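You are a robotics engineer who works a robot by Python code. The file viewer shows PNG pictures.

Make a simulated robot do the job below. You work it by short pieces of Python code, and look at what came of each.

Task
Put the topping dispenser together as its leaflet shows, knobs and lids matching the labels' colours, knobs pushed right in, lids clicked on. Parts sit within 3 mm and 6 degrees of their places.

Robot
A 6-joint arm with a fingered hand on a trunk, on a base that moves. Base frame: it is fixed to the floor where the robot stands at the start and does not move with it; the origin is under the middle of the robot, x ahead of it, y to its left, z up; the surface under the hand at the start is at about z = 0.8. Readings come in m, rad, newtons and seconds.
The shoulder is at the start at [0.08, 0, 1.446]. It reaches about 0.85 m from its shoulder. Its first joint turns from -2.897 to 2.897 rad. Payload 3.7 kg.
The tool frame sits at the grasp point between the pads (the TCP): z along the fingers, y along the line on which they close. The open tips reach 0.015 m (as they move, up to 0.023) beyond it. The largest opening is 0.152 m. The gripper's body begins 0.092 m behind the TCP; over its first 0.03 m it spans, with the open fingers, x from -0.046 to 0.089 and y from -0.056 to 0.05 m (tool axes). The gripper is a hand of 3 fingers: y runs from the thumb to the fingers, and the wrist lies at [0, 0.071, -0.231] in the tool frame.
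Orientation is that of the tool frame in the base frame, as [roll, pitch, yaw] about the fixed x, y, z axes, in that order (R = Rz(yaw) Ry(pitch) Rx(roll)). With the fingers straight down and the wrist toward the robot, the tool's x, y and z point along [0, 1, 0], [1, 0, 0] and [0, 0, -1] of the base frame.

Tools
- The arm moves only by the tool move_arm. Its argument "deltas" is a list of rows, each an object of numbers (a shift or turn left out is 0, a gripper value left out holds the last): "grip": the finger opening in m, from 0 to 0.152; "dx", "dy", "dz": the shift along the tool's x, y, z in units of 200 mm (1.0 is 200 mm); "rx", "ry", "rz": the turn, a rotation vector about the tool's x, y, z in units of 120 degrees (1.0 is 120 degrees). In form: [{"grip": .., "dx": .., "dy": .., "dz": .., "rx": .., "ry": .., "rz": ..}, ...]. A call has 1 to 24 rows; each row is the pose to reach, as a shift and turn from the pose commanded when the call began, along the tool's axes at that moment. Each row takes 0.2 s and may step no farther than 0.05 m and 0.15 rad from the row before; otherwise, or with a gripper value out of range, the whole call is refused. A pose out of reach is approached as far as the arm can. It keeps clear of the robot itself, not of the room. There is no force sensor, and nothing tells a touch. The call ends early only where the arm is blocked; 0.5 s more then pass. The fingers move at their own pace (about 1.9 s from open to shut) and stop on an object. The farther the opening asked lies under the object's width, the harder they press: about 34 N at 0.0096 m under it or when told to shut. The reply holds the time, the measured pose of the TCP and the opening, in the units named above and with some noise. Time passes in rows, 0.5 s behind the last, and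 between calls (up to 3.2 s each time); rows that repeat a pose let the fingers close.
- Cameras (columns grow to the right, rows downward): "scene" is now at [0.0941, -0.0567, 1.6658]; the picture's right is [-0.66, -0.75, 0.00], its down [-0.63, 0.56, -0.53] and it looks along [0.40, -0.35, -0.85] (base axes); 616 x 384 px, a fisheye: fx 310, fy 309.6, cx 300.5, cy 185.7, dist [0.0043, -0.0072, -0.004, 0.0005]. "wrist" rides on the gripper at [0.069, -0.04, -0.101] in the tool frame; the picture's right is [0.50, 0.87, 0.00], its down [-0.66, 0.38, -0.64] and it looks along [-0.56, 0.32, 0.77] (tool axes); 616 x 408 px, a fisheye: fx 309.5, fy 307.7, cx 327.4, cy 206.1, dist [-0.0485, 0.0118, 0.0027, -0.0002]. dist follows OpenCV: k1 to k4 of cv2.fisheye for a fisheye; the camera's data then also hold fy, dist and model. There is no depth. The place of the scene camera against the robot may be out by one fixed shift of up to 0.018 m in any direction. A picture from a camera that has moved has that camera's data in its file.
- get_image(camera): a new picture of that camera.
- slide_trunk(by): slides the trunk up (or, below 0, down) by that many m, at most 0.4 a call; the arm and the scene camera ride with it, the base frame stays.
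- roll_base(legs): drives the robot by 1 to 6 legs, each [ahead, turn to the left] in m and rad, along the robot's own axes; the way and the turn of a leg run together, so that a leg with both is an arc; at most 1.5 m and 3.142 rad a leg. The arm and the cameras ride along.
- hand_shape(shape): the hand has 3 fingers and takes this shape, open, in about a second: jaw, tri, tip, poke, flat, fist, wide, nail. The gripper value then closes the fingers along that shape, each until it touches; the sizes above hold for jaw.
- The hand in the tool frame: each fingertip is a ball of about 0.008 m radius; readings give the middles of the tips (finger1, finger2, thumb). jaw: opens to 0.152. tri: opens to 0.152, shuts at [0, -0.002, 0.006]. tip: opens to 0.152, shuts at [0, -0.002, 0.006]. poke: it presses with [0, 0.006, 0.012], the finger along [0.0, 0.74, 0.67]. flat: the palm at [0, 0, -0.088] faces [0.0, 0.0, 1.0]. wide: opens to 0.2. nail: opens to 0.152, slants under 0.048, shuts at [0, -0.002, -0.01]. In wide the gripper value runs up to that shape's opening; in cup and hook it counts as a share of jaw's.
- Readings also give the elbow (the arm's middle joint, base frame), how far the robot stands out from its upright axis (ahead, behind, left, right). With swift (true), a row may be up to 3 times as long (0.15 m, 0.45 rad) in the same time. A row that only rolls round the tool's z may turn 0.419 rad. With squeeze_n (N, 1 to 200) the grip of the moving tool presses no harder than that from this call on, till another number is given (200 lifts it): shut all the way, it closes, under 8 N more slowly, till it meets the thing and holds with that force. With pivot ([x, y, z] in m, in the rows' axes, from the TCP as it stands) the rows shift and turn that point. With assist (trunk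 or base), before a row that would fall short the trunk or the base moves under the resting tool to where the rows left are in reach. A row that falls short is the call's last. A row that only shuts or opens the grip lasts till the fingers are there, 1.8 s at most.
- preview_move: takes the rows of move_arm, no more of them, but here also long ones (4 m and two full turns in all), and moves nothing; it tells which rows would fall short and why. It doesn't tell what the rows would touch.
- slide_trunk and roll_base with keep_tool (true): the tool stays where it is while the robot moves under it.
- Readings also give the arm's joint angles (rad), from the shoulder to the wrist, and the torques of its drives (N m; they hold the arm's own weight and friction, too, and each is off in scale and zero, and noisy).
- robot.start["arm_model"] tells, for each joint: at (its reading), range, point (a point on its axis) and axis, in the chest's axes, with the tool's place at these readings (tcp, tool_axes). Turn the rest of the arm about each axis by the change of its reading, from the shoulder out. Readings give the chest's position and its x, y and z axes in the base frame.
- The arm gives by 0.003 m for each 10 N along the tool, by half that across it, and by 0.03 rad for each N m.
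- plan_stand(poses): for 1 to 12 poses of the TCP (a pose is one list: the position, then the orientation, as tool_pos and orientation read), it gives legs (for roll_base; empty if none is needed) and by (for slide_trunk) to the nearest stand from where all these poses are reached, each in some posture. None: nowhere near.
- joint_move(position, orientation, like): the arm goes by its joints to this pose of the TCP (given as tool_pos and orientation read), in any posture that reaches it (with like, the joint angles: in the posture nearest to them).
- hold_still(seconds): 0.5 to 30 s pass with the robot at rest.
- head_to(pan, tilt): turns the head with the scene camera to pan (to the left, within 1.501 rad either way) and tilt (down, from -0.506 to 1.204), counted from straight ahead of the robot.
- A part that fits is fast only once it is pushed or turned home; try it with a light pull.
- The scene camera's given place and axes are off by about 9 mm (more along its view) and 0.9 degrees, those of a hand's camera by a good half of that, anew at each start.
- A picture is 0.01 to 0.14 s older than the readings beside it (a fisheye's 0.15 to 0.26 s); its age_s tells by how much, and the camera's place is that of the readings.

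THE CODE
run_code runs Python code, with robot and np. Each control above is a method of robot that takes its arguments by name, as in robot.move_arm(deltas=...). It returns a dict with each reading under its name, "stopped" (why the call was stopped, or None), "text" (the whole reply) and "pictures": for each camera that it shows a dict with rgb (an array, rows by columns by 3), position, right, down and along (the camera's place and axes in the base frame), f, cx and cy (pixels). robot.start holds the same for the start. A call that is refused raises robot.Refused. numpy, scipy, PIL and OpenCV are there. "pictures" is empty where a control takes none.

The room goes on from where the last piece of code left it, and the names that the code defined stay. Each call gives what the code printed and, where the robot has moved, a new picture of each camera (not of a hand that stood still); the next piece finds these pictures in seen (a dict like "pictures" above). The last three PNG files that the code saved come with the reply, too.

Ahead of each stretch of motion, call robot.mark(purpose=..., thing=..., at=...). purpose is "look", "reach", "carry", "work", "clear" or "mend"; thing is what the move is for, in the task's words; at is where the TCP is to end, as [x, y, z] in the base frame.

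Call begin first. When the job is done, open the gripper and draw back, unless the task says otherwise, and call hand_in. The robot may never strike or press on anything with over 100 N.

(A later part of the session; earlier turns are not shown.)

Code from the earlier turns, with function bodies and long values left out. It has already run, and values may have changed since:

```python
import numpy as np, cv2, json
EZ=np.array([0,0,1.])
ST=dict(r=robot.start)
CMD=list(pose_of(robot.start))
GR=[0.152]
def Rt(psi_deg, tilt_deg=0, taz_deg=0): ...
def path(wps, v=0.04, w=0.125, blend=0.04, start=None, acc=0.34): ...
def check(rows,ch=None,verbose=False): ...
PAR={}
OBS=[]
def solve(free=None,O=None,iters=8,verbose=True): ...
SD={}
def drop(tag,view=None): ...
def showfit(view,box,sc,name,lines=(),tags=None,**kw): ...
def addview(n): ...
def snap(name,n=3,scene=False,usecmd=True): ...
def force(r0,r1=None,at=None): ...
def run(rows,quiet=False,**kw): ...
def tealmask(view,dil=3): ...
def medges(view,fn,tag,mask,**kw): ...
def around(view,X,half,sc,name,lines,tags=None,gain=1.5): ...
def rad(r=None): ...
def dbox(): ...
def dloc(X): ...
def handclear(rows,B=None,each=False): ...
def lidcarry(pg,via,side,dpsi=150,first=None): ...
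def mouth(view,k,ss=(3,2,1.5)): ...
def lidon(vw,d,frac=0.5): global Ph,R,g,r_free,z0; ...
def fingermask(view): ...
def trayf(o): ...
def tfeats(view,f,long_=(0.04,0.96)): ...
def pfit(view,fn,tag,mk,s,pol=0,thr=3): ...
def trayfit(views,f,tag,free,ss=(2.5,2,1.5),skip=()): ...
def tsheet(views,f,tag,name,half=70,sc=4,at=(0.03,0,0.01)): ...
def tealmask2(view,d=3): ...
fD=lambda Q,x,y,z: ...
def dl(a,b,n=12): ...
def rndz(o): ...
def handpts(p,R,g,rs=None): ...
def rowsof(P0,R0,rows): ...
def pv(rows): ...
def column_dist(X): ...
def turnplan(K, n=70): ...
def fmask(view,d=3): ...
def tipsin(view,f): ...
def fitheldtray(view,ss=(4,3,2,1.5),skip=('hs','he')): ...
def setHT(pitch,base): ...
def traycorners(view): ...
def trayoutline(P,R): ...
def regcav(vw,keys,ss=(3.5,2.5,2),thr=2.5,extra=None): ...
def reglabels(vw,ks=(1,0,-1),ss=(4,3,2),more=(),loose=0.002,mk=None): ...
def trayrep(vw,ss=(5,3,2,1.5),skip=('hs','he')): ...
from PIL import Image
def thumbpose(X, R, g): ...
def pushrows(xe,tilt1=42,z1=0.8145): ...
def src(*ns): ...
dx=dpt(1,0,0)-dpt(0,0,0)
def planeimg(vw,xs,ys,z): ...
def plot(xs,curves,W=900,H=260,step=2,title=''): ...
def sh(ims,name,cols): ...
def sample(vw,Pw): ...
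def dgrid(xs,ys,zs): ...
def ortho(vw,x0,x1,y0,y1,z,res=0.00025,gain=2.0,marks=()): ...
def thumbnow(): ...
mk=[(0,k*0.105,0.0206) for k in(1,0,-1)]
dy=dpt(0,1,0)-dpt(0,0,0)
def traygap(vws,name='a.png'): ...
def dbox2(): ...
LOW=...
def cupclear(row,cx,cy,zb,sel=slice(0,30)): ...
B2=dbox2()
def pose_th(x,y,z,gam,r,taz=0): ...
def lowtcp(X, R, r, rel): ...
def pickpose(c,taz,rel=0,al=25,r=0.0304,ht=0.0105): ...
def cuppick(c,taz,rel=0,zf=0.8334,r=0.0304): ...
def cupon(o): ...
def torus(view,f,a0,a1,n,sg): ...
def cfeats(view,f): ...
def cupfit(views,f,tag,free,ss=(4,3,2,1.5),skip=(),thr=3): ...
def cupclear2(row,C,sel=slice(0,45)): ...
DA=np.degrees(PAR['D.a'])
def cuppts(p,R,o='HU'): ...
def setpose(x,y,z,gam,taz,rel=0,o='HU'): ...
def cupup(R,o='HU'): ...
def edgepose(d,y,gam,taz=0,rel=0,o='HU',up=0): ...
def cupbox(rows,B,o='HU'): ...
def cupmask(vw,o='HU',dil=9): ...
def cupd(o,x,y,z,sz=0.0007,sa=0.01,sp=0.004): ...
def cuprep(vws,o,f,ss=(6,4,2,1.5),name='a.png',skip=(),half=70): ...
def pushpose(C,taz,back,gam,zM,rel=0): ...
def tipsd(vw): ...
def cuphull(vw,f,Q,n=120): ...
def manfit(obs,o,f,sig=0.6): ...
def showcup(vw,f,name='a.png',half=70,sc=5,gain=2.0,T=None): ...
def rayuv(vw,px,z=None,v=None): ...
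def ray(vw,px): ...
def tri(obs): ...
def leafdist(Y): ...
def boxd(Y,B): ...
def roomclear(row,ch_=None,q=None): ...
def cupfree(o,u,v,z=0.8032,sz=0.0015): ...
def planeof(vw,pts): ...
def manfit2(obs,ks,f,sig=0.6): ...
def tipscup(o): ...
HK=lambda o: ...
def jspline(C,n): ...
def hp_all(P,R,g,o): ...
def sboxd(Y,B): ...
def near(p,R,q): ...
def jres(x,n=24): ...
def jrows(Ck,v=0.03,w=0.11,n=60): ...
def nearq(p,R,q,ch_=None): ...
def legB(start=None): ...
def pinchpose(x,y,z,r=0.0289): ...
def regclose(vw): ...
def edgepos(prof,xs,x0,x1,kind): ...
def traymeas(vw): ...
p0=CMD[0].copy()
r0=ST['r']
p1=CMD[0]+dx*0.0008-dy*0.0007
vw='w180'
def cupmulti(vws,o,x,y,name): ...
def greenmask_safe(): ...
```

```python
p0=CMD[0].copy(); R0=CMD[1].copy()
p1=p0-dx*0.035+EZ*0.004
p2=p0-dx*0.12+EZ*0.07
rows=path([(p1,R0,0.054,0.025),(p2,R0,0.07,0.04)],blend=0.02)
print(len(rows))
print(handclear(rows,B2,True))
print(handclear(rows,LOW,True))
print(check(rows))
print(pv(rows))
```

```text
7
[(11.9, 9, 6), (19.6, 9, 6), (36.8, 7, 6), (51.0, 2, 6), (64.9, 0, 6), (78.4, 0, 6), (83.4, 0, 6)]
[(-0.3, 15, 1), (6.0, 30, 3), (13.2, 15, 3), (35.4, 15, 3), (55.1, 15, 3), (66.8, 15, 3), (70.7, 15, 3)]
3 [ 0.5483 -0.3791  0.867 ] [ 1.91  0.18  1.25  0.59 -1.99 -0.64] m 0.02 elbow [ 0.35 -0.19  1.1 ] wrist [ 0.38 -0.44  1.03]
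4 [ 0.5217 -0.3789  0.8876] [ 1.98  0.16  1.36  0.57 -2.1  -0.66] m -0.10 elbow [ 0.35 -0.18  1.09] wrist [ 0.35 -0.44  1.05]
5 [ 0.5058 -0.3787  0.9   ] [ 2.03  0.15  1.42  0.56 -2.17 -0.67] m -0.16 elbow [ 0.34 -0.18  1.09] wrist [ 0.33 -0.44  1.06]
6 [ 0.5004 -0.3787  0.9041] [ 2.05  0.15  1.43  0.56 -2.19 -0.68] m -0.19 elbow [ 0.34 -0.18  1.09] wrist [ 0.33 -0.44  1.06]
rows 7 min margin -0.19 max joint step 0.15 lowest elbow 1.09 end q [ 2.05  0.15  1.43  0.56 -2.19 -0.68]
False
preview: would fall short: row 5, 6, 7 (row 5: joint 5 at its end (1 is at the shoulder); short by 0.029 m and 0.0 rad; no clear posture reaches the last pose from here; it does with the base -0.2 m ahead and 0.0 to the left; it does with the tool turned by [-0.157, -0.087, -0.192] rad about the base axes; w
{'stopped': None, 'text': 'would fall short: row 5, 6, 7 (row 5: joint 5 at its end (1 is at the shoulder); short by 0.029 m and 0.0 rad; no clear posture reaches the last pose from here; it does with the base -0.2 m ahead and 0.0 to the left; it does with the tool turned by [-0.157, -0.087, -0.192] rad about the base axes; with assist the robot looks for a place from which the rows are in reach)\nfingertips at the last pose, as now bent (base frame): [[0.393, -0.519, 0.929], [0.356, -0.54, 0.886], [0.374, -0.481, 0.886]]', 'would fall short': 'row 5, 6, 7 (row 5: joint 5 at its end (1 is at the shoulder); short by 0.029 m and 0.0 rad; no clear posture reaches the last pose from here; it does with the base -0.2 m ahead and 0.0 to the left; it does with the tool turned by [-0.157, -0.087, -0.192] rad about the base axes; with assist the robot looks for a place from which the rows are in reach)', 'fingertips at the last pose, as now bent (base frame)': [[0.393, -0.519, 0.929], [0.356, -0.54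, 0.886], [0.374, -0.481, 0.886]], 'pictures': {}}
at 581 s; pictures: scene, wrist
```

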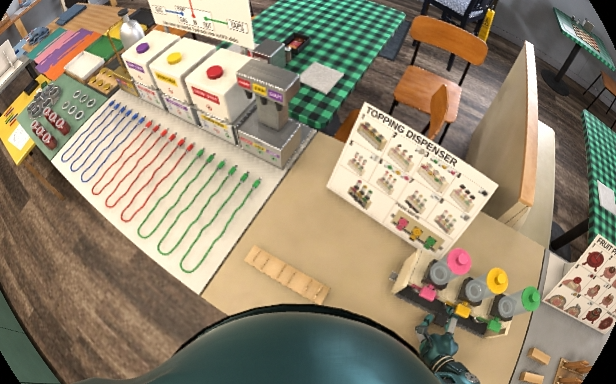

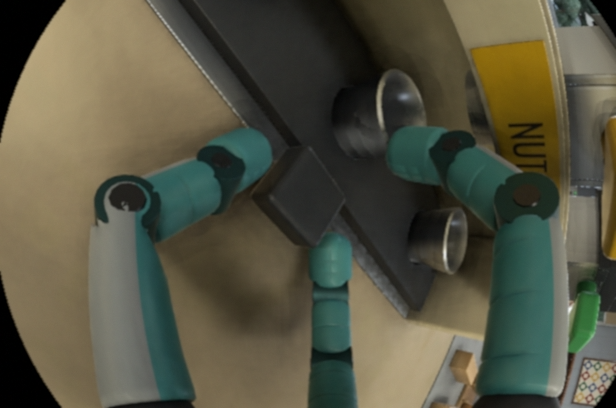

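```python
print(LOW)
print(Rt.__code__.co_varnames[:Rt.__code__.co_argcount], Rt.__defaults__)
print(np.round(Rt(DA-60,56,DA)-R0,3))
print(handclear([ (p0,R0,0.054) ] if False else path([(p0-dx*0.001,R0,0.054,0.025)]),LOW,True))
print(ST.keys() if hasattr(ST,'keys') else type(ST))
print(tipsd())
```

```text
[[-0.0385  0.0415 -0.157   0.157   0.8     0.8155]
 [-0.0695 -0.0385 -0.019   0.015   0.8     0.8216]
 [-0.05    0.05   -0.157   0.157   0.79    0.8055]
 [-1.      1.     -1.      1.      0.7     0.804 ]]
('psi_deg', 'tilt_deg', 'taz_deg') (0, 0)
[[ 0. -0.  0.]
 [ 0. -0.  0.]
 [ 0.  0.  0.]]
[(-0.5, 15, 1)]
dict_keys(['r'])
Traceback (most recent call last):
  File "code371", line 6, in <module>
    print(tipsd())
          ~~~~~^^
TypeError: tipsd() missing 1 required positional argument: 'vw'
at 581 s; pictures: none, as the robot has not moved
```

```python
import io,contextlib
res=[]
for psi in (-60,-45,-30):
  for tilt in (56,45,35):
    for taz in (0,-15,15):
      for back,up in ((0.11,0.07),(0.12,0.04)):
        R2=Rt(DA+psi,tilt,DA+taz)
        p2=p0-dx*back+EZ*up
        rows=path([(p1,R0,0.054,0.025),(p2,R2,0.07,0.04)],blend=0.02)
        f=io.StringIO()
        with contextlib.redirect_stdout(f):
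            ok=check(rows)
        last=f.getvalue().strip().split('\n')[-1]
        m=float(last.split('min margin')[1].split()[0])
        res.append((m,psi,tilt,taz,back,up,len(rows),handclear(rows,B2,True)[1:3],handclear(rows,LOW,True)[1:3]))
res.sort(key=lambda r:-r[0])
for r in res[:25]: print(r)
```

```text
(0.18, -30, 56, -15, 0.12, 0.04, 10, [(18.2, 9, 6), (34.0, 8, 6)], [(5.8, 30, 3), (8.3, 30, 3)])
(0.16, -45, 56, -15, 0.12, 0.04, 8, [(18.5, 9, 6), (34.8, 8, 6)], [(5.8, 15, 3), (8.9, 30, 3)])
(0.15, -30, 56, -15, 0.11, 0.07, 10, [(18.2, 9, 6), (32.9, 8, 6)], [(5.8, 30, 3), (10.0, 30, 3)])
(0.13, -30, 45, -15, 0.12, 0.04, 10, [(18.3, 9, 6), (33.5, 8, 6)], [(5.8, 15, 3), (8.5, 30, 3)])
(0.11, -30, 56, 0, 0.12, 0.04, 9, [(17.8, 9, 6), (32.9, 8, 6)], [(5.6, 15, 1), (8.4, 30, 3)])
(0.1, -45, 56, -15, 0.11, 0.07, 8, [(18.5, 9, 6), (33.6, 8, 6)], [(5.8, 15, 3), (10.7, 30, 3)])
(0.08, -60, 56, -15, 0.12, 0.04, 7, [(18.3, 9, 6), (34.5, 8, 6)], [(5.8, 30, 3), (9.2, 30, 3)])
(0.07, -45, 45, -15, 0.12, 0.04, 8, [(18.8, 9, 6), (35.0, 8, 6)], [(5.9, 15, 3), (9.3, 30, 3)])
(0.07, -30, 45, -15, 0.11, 0.07, 10, [(18.3, 9, 6), (32.3, 8, 6)], [(5.8, 30, 3), (10.2, 30, 3)])
(0.05, -30, 35, -15, 0.12, 0.04, 10, [(19.1, 9, 6), (34.2, 8, 6)], [(5.9, 30, 3), (9.1, 30, 3)])
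(0.03, -30, 45, 0, 0.12, 0.04, 9, [(18.4, 9, 6), (34.0, 8, 6)], [(5.8, 30, 3), (8.9, 30, 3)])
(0.01, -30, 56, 0, 0.11, 0.07, 9, [(17.8, 9, 6), (32.1, 8, 6)], [(5.6, 15, 1), (9.6, 30, 3)])
(0.0, -60, 56, -15, 0.11, 0.07, 7, [(18.9, 9, 6), (34.6, 8, 6)], [(5.9, 30, 3), (11.8, 30, 3)])
(0.0, -45, 56, 0, 0.12, 0.04, 7, [(18.3, 9, 6), (34.6, 8, 6)], [(5.8, 30, 3), (9.1, 30, 3)])
(-0.01, -60, 45, -15, 0.12, 0.04, 7, [(18.4, 9, 6), (34.1, 8, 6)], [(5.8, 30, 3), (9.4, 30, 3)])
(-0.02, -45, 45, -15, 0.11, 0.07, 8, [(18.9, 9, 6), (33.6, 8, 6)], [(5.9, 15, 3), (11.5, 30, 3)])
(-0.03, -30, 56, 15, 0.12, 0.04, 8, [(19.1, 9, 6), (37.0, 8, 6)], [(5.9, 15, 3), (9.8, 30, 3)])
(-0.04, -45, 35, -15, 0.12, 0.04, 9, [(17.8, 9, 6), (32.0, 8, 6)], [(5.7, 30, 3), (8.7, 30, 3)])
(-0.05, -30, 35, 0, 0.12, 0.04, 10, [(17.6, 9, 6), (31.6, 8, 6)], [(5.5, 15, 1), (8.4, 30, 3)])
(-0.05, -30, 35, -15, 0.11, 0.07, 10, [(19.1, 9, 6), (32.9, 8, 6)], [(5.9, 30, 3), (11.3, 30, 3)])
(-0.07, -45, 45, 0, 0.12, 0.04, 7, [(19.1, 9, 6), (35.9, 8, 6)], [(5.9, 30, 3), (10.0, 30, 3)])
(-0.07, -30, 45, 0, 0.11, 0.07, 9, [(18.4, 9, 6), (32.8, 8, 6)], [(5.8, 30, 3), (10.6, 30, 3)])
(-0.08, -60, 56, 0, 0.12, 0.04, 7, [(18.3, 9, 6), (34.6, 8, 6)], [(5.8, 30, 3), (9.5, 15, 3)])
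(-0.09, -45, 56, 0, 0.11, 0.07, 7, [(18.9, 9, 6), (34.8, 8, 6)], [(5.9, 30, 3), (11.8, 30, 3)])
(-0.09, -30, 45, 15, 0.12, 0.04, 9, [(17.5, 9, 6), (31.9, 8, 6)], [(5.4, 15, 1), (8.5, 30, 3)])
at 581 s; pictures: none, as the robot has not moved
```

```python
R2=Rt(DA-45,56,DA-15)
p2=p0-dx*0.12+EZ*0.05
rows=path([(p1,R0,0.054,0.025),(p2,R2,0.07,0.04)],blend=0.02)
a=handclear(rows,B2,True); b=handclear(rows,LOW,True)
print(a);print(b)
ok=check(rows)
r=pv(rows)
if 'would fall short' not in r.get('text','') and min(x[0] for x in a)>8 and min(x[0] for x in b[1:])>4:
    robot.mark(purpose='clear',thing='tray',at=[float(x) for x in p2])
    run(rows)
```

```text
[(11.7, 9, 6), (18.5, 9, 6), (34.6, 8, 6), (50.0, 4, 6), (62.6, 1, 6), (73.6, 0, 6), (81.7, 0, 6), (84.6, 0, 6)]
[(-0.4, 15, 1), (5.8, 30, 3), (9.5, 30, 3), (17.7, 30, 3), (25.7, 30, 3), (32.3, 30, 3), (36.2, 30, 3), (37.5, 30, 3)]
rows 8 min margin 0.14 max joint step 0.21 lowest elbow 1.08 end q [ 2.02 -0.05  1.68  0.42 -1.86 -0.89]
preview: every row is in reach
fingertips at the last pose, as now bent (base frame): [[0.398, -0.508, 0.905], [0.355, -0.545, 0.881], [0.369, -0.49, 0.855]]
t 582.5 uvz [ 0.5045 -0.3784  0.885 ] psi -61.5 zdir [ 0.799 -0.219 -0.56 ] w 0.0705 stopped None
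   meas-cmd mm [4.  0.3 0.9] deg [ 0.2   0.03 -0.03] q [2.005, -0.047, 0.0, 1.681, 0.426, -1.859, -0.873] tq [0.06, 5.55, -0.23, 3.91, 0.45, -0.16, -0.13] chest z 1.4263
   tips [[0.0366, 0.0215, 0.0062], [-0.0371, 0.0221, 0.0064], [0.0004, -0.0432, 0.0066]]
at 583 s; pictures: scene, wrist
```

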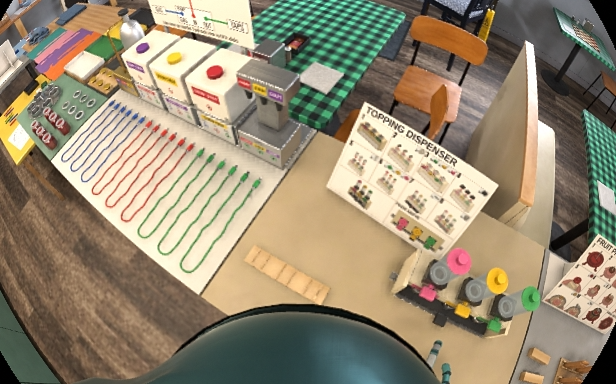

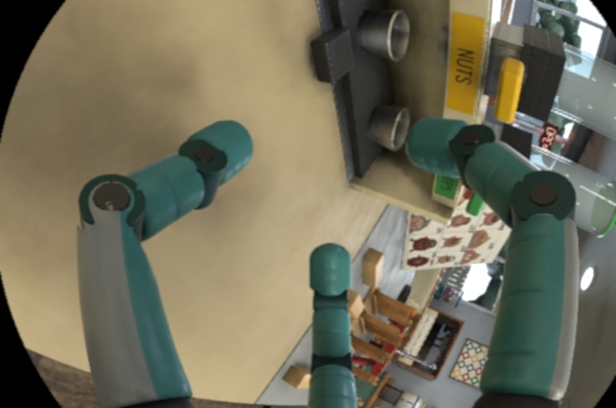

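```python
from PIL import Image
def avg(cam,n=5):
    ims=[]
    for i in range(n):
        r=robot.get_image(camera=cam)
        p=r['pictures'][cam] if 'pictures' in r else r
        ims.append(p['rgb'].astype(float))
    return np.mean(ims,0).astype(np.uint8)
s=avg('scene'); w=avg('wrist')
Image.fromarray(s[225:360,380:560]).resize((1260,945),Image.LANCZOS).save('fin_scene.png')
Image.fromarray(w[0:280,290:616]).rotate(90,expand=True).resize((980,1141),Image.LANCZOS).save('fin_wrist.png')
Image.fromarray(s[90:265,315:510]).resize((1170,1050),Image.LANCZOS).save('fin_leaf.png')
```

```text
at 583 s; pictures: fin_scene.png, fin_wrist.png, fin_leaf.png
```

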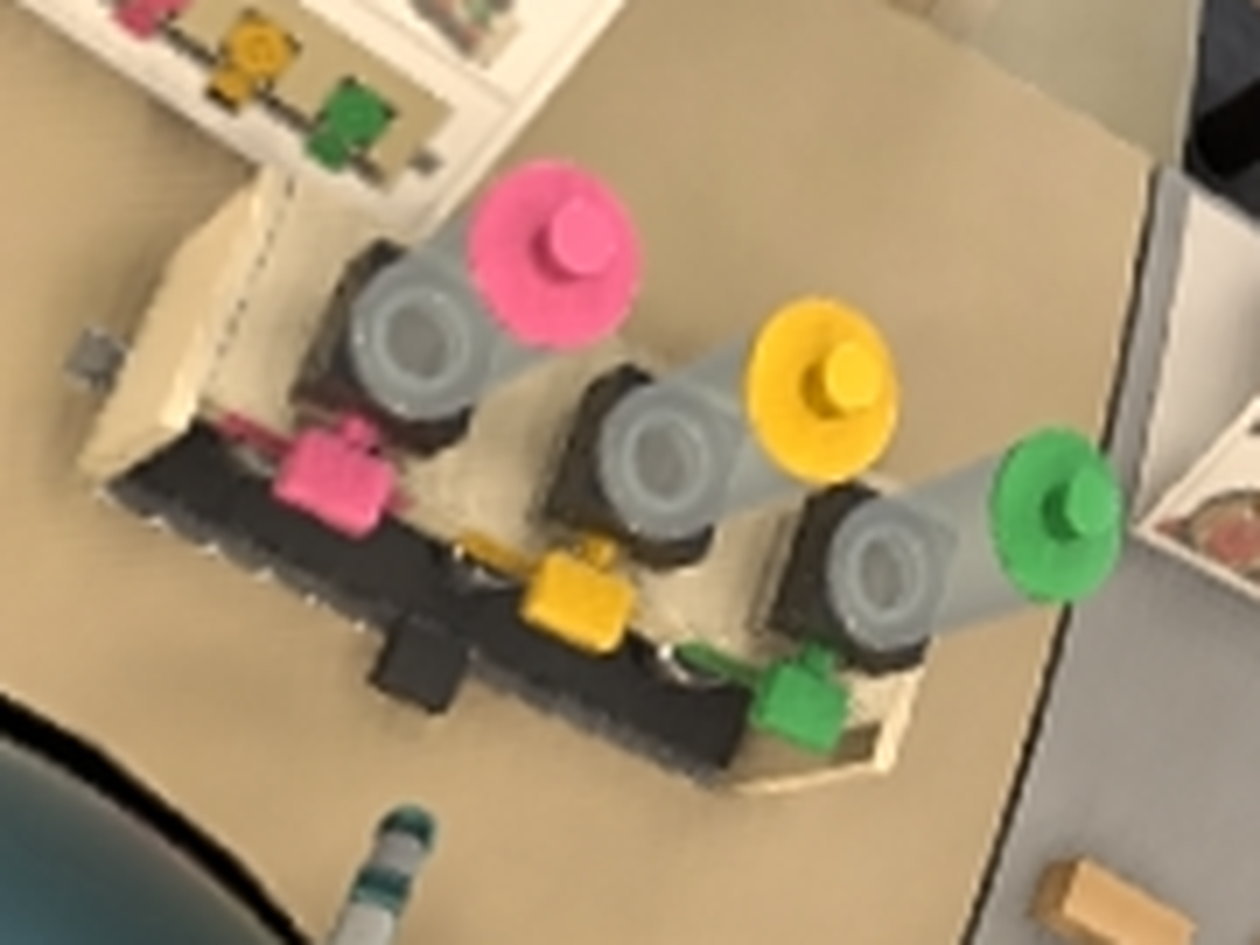

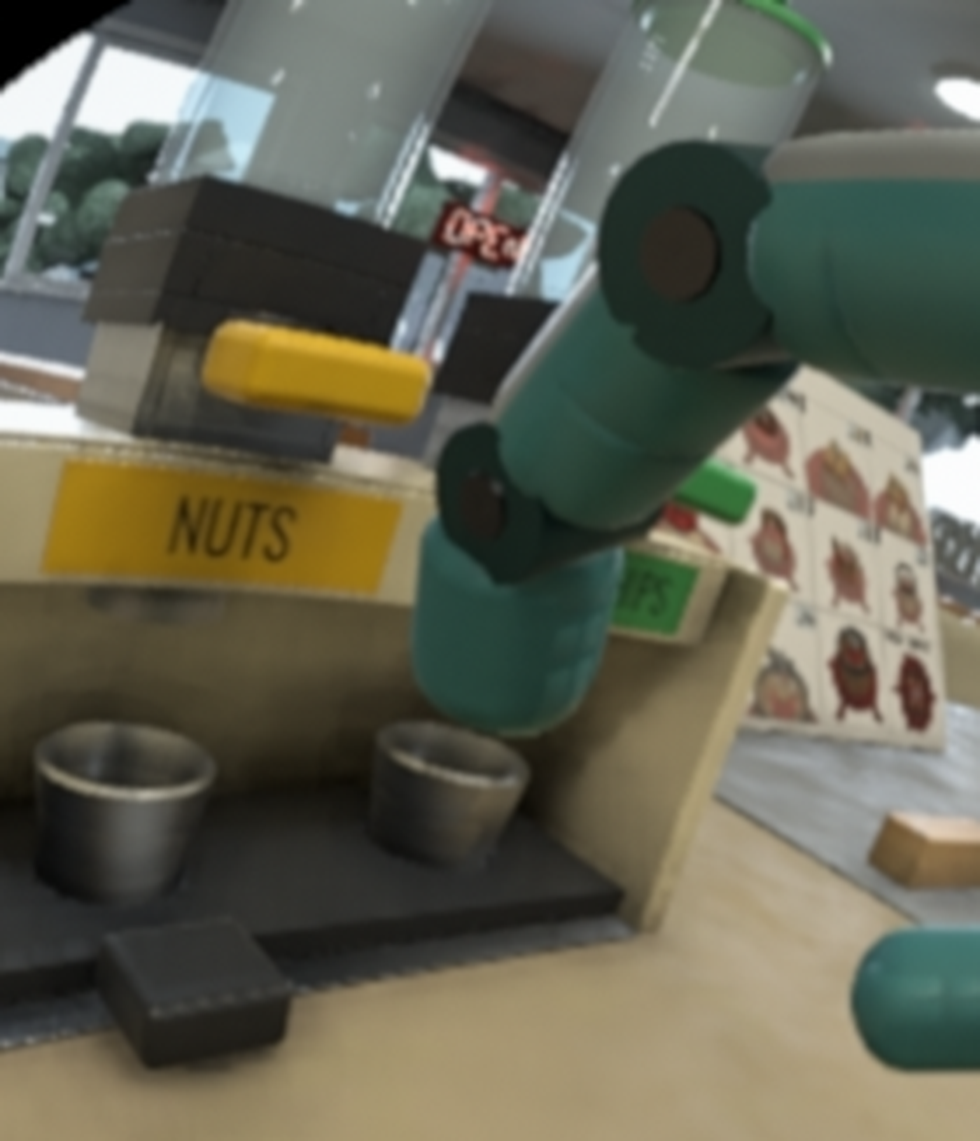

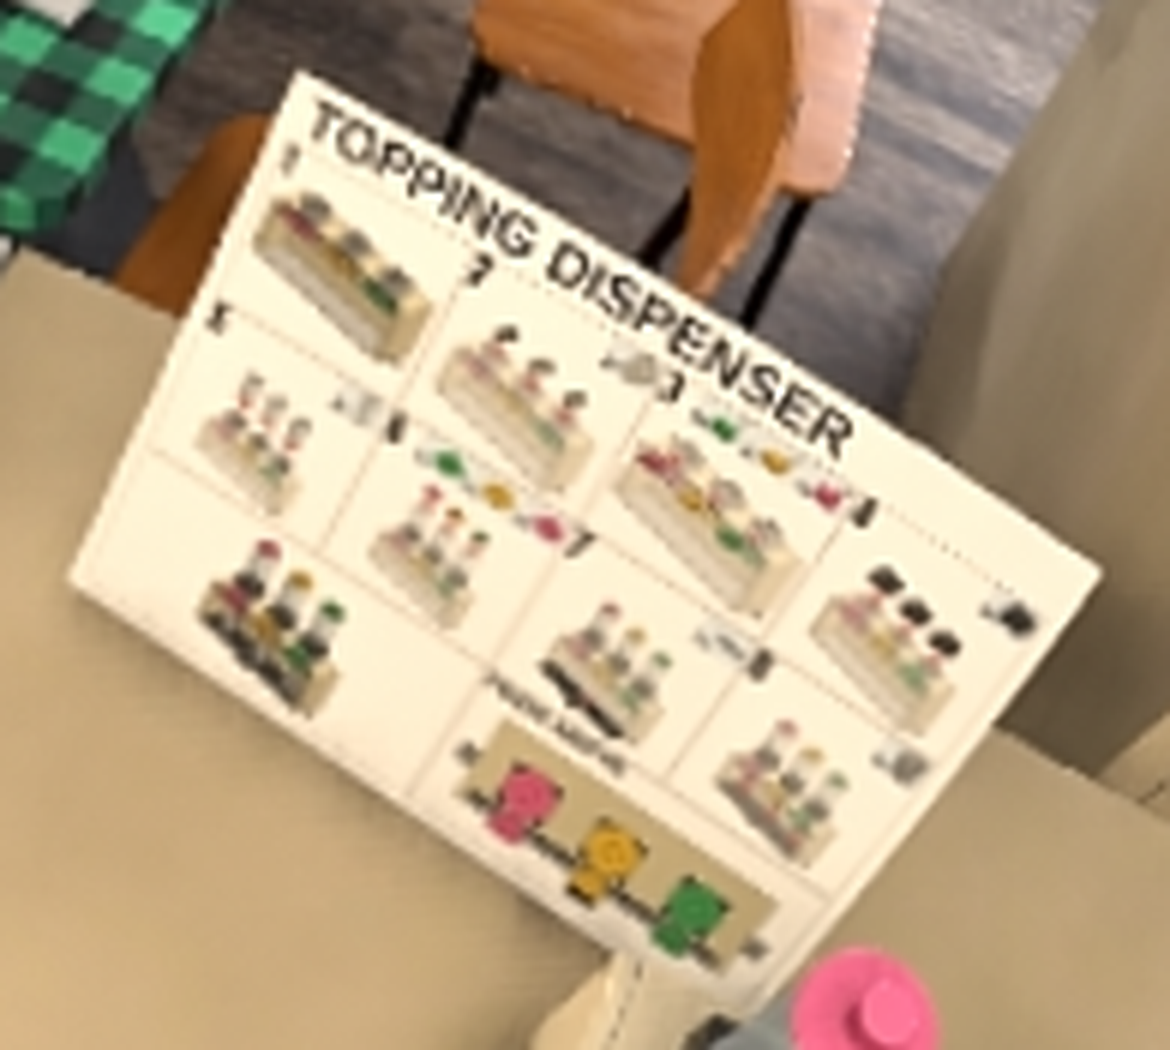

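```python
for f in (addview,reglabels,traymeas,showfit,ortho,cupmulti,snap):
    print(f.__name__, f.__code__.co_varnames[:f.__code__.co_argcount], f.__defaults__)
import glob,os
fs=sorted(glob.glob('*.png'),key=os.path.getmtime)[-14:]
print(fs)
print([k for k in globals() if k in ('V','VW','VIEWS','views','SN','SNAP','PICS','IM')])
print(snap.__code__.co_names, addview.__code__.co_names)
```

```text
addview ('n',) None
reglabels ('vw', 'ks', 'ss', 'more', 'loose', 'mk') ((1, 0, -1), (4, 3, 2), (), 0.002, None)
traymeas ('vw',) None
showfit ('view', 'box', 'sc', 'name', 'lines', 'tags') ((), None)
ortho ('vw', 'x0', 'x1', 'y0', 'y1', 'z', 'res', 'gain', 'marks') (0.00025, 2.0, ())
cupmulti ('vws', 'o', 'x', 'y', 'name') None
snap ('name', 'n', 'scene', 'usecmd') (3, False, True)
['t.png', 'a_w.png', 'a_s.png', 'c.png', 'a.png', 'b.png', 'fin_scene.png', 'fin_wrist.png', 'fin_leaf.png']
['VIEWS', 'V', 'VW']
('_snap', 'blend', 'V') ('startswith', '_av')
at 583 s; pictures: none, as the robot has not moved
```

```python
try:
    snap('w181'); addview('w181')
    print(reglabels('w181',ks=(0,-1)))
except Exception as e:
    import traceback; traceback.print_exc()
for v in ('w180','w181'):
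    try:
        print(v, traymeas(v))
    except Exception as e:
        print(v,'ERR',e)
```

```text
rms 0.59 n 49
w181.t0=1.7(0.4)  w181.t1=-4.0(0.3)  w181.t2=2.1(0.2)
None
w180 front x (left, right) [-41.15 -41.55] behind floor edge [ 9.7  10.95] | handle right -14.60  tray end -155.60  recess left 21.65
w180 None
w181 front x (left, right) [-43.5 -42.7] behind floor edge [10.5 11.3] | handle right -14.85  tray end -155.15  recess left 21.45
w181 None
at 583 s; pictures: none, as the robot has not moved
```

Request:
hand_in()

```text
Handed in.
```

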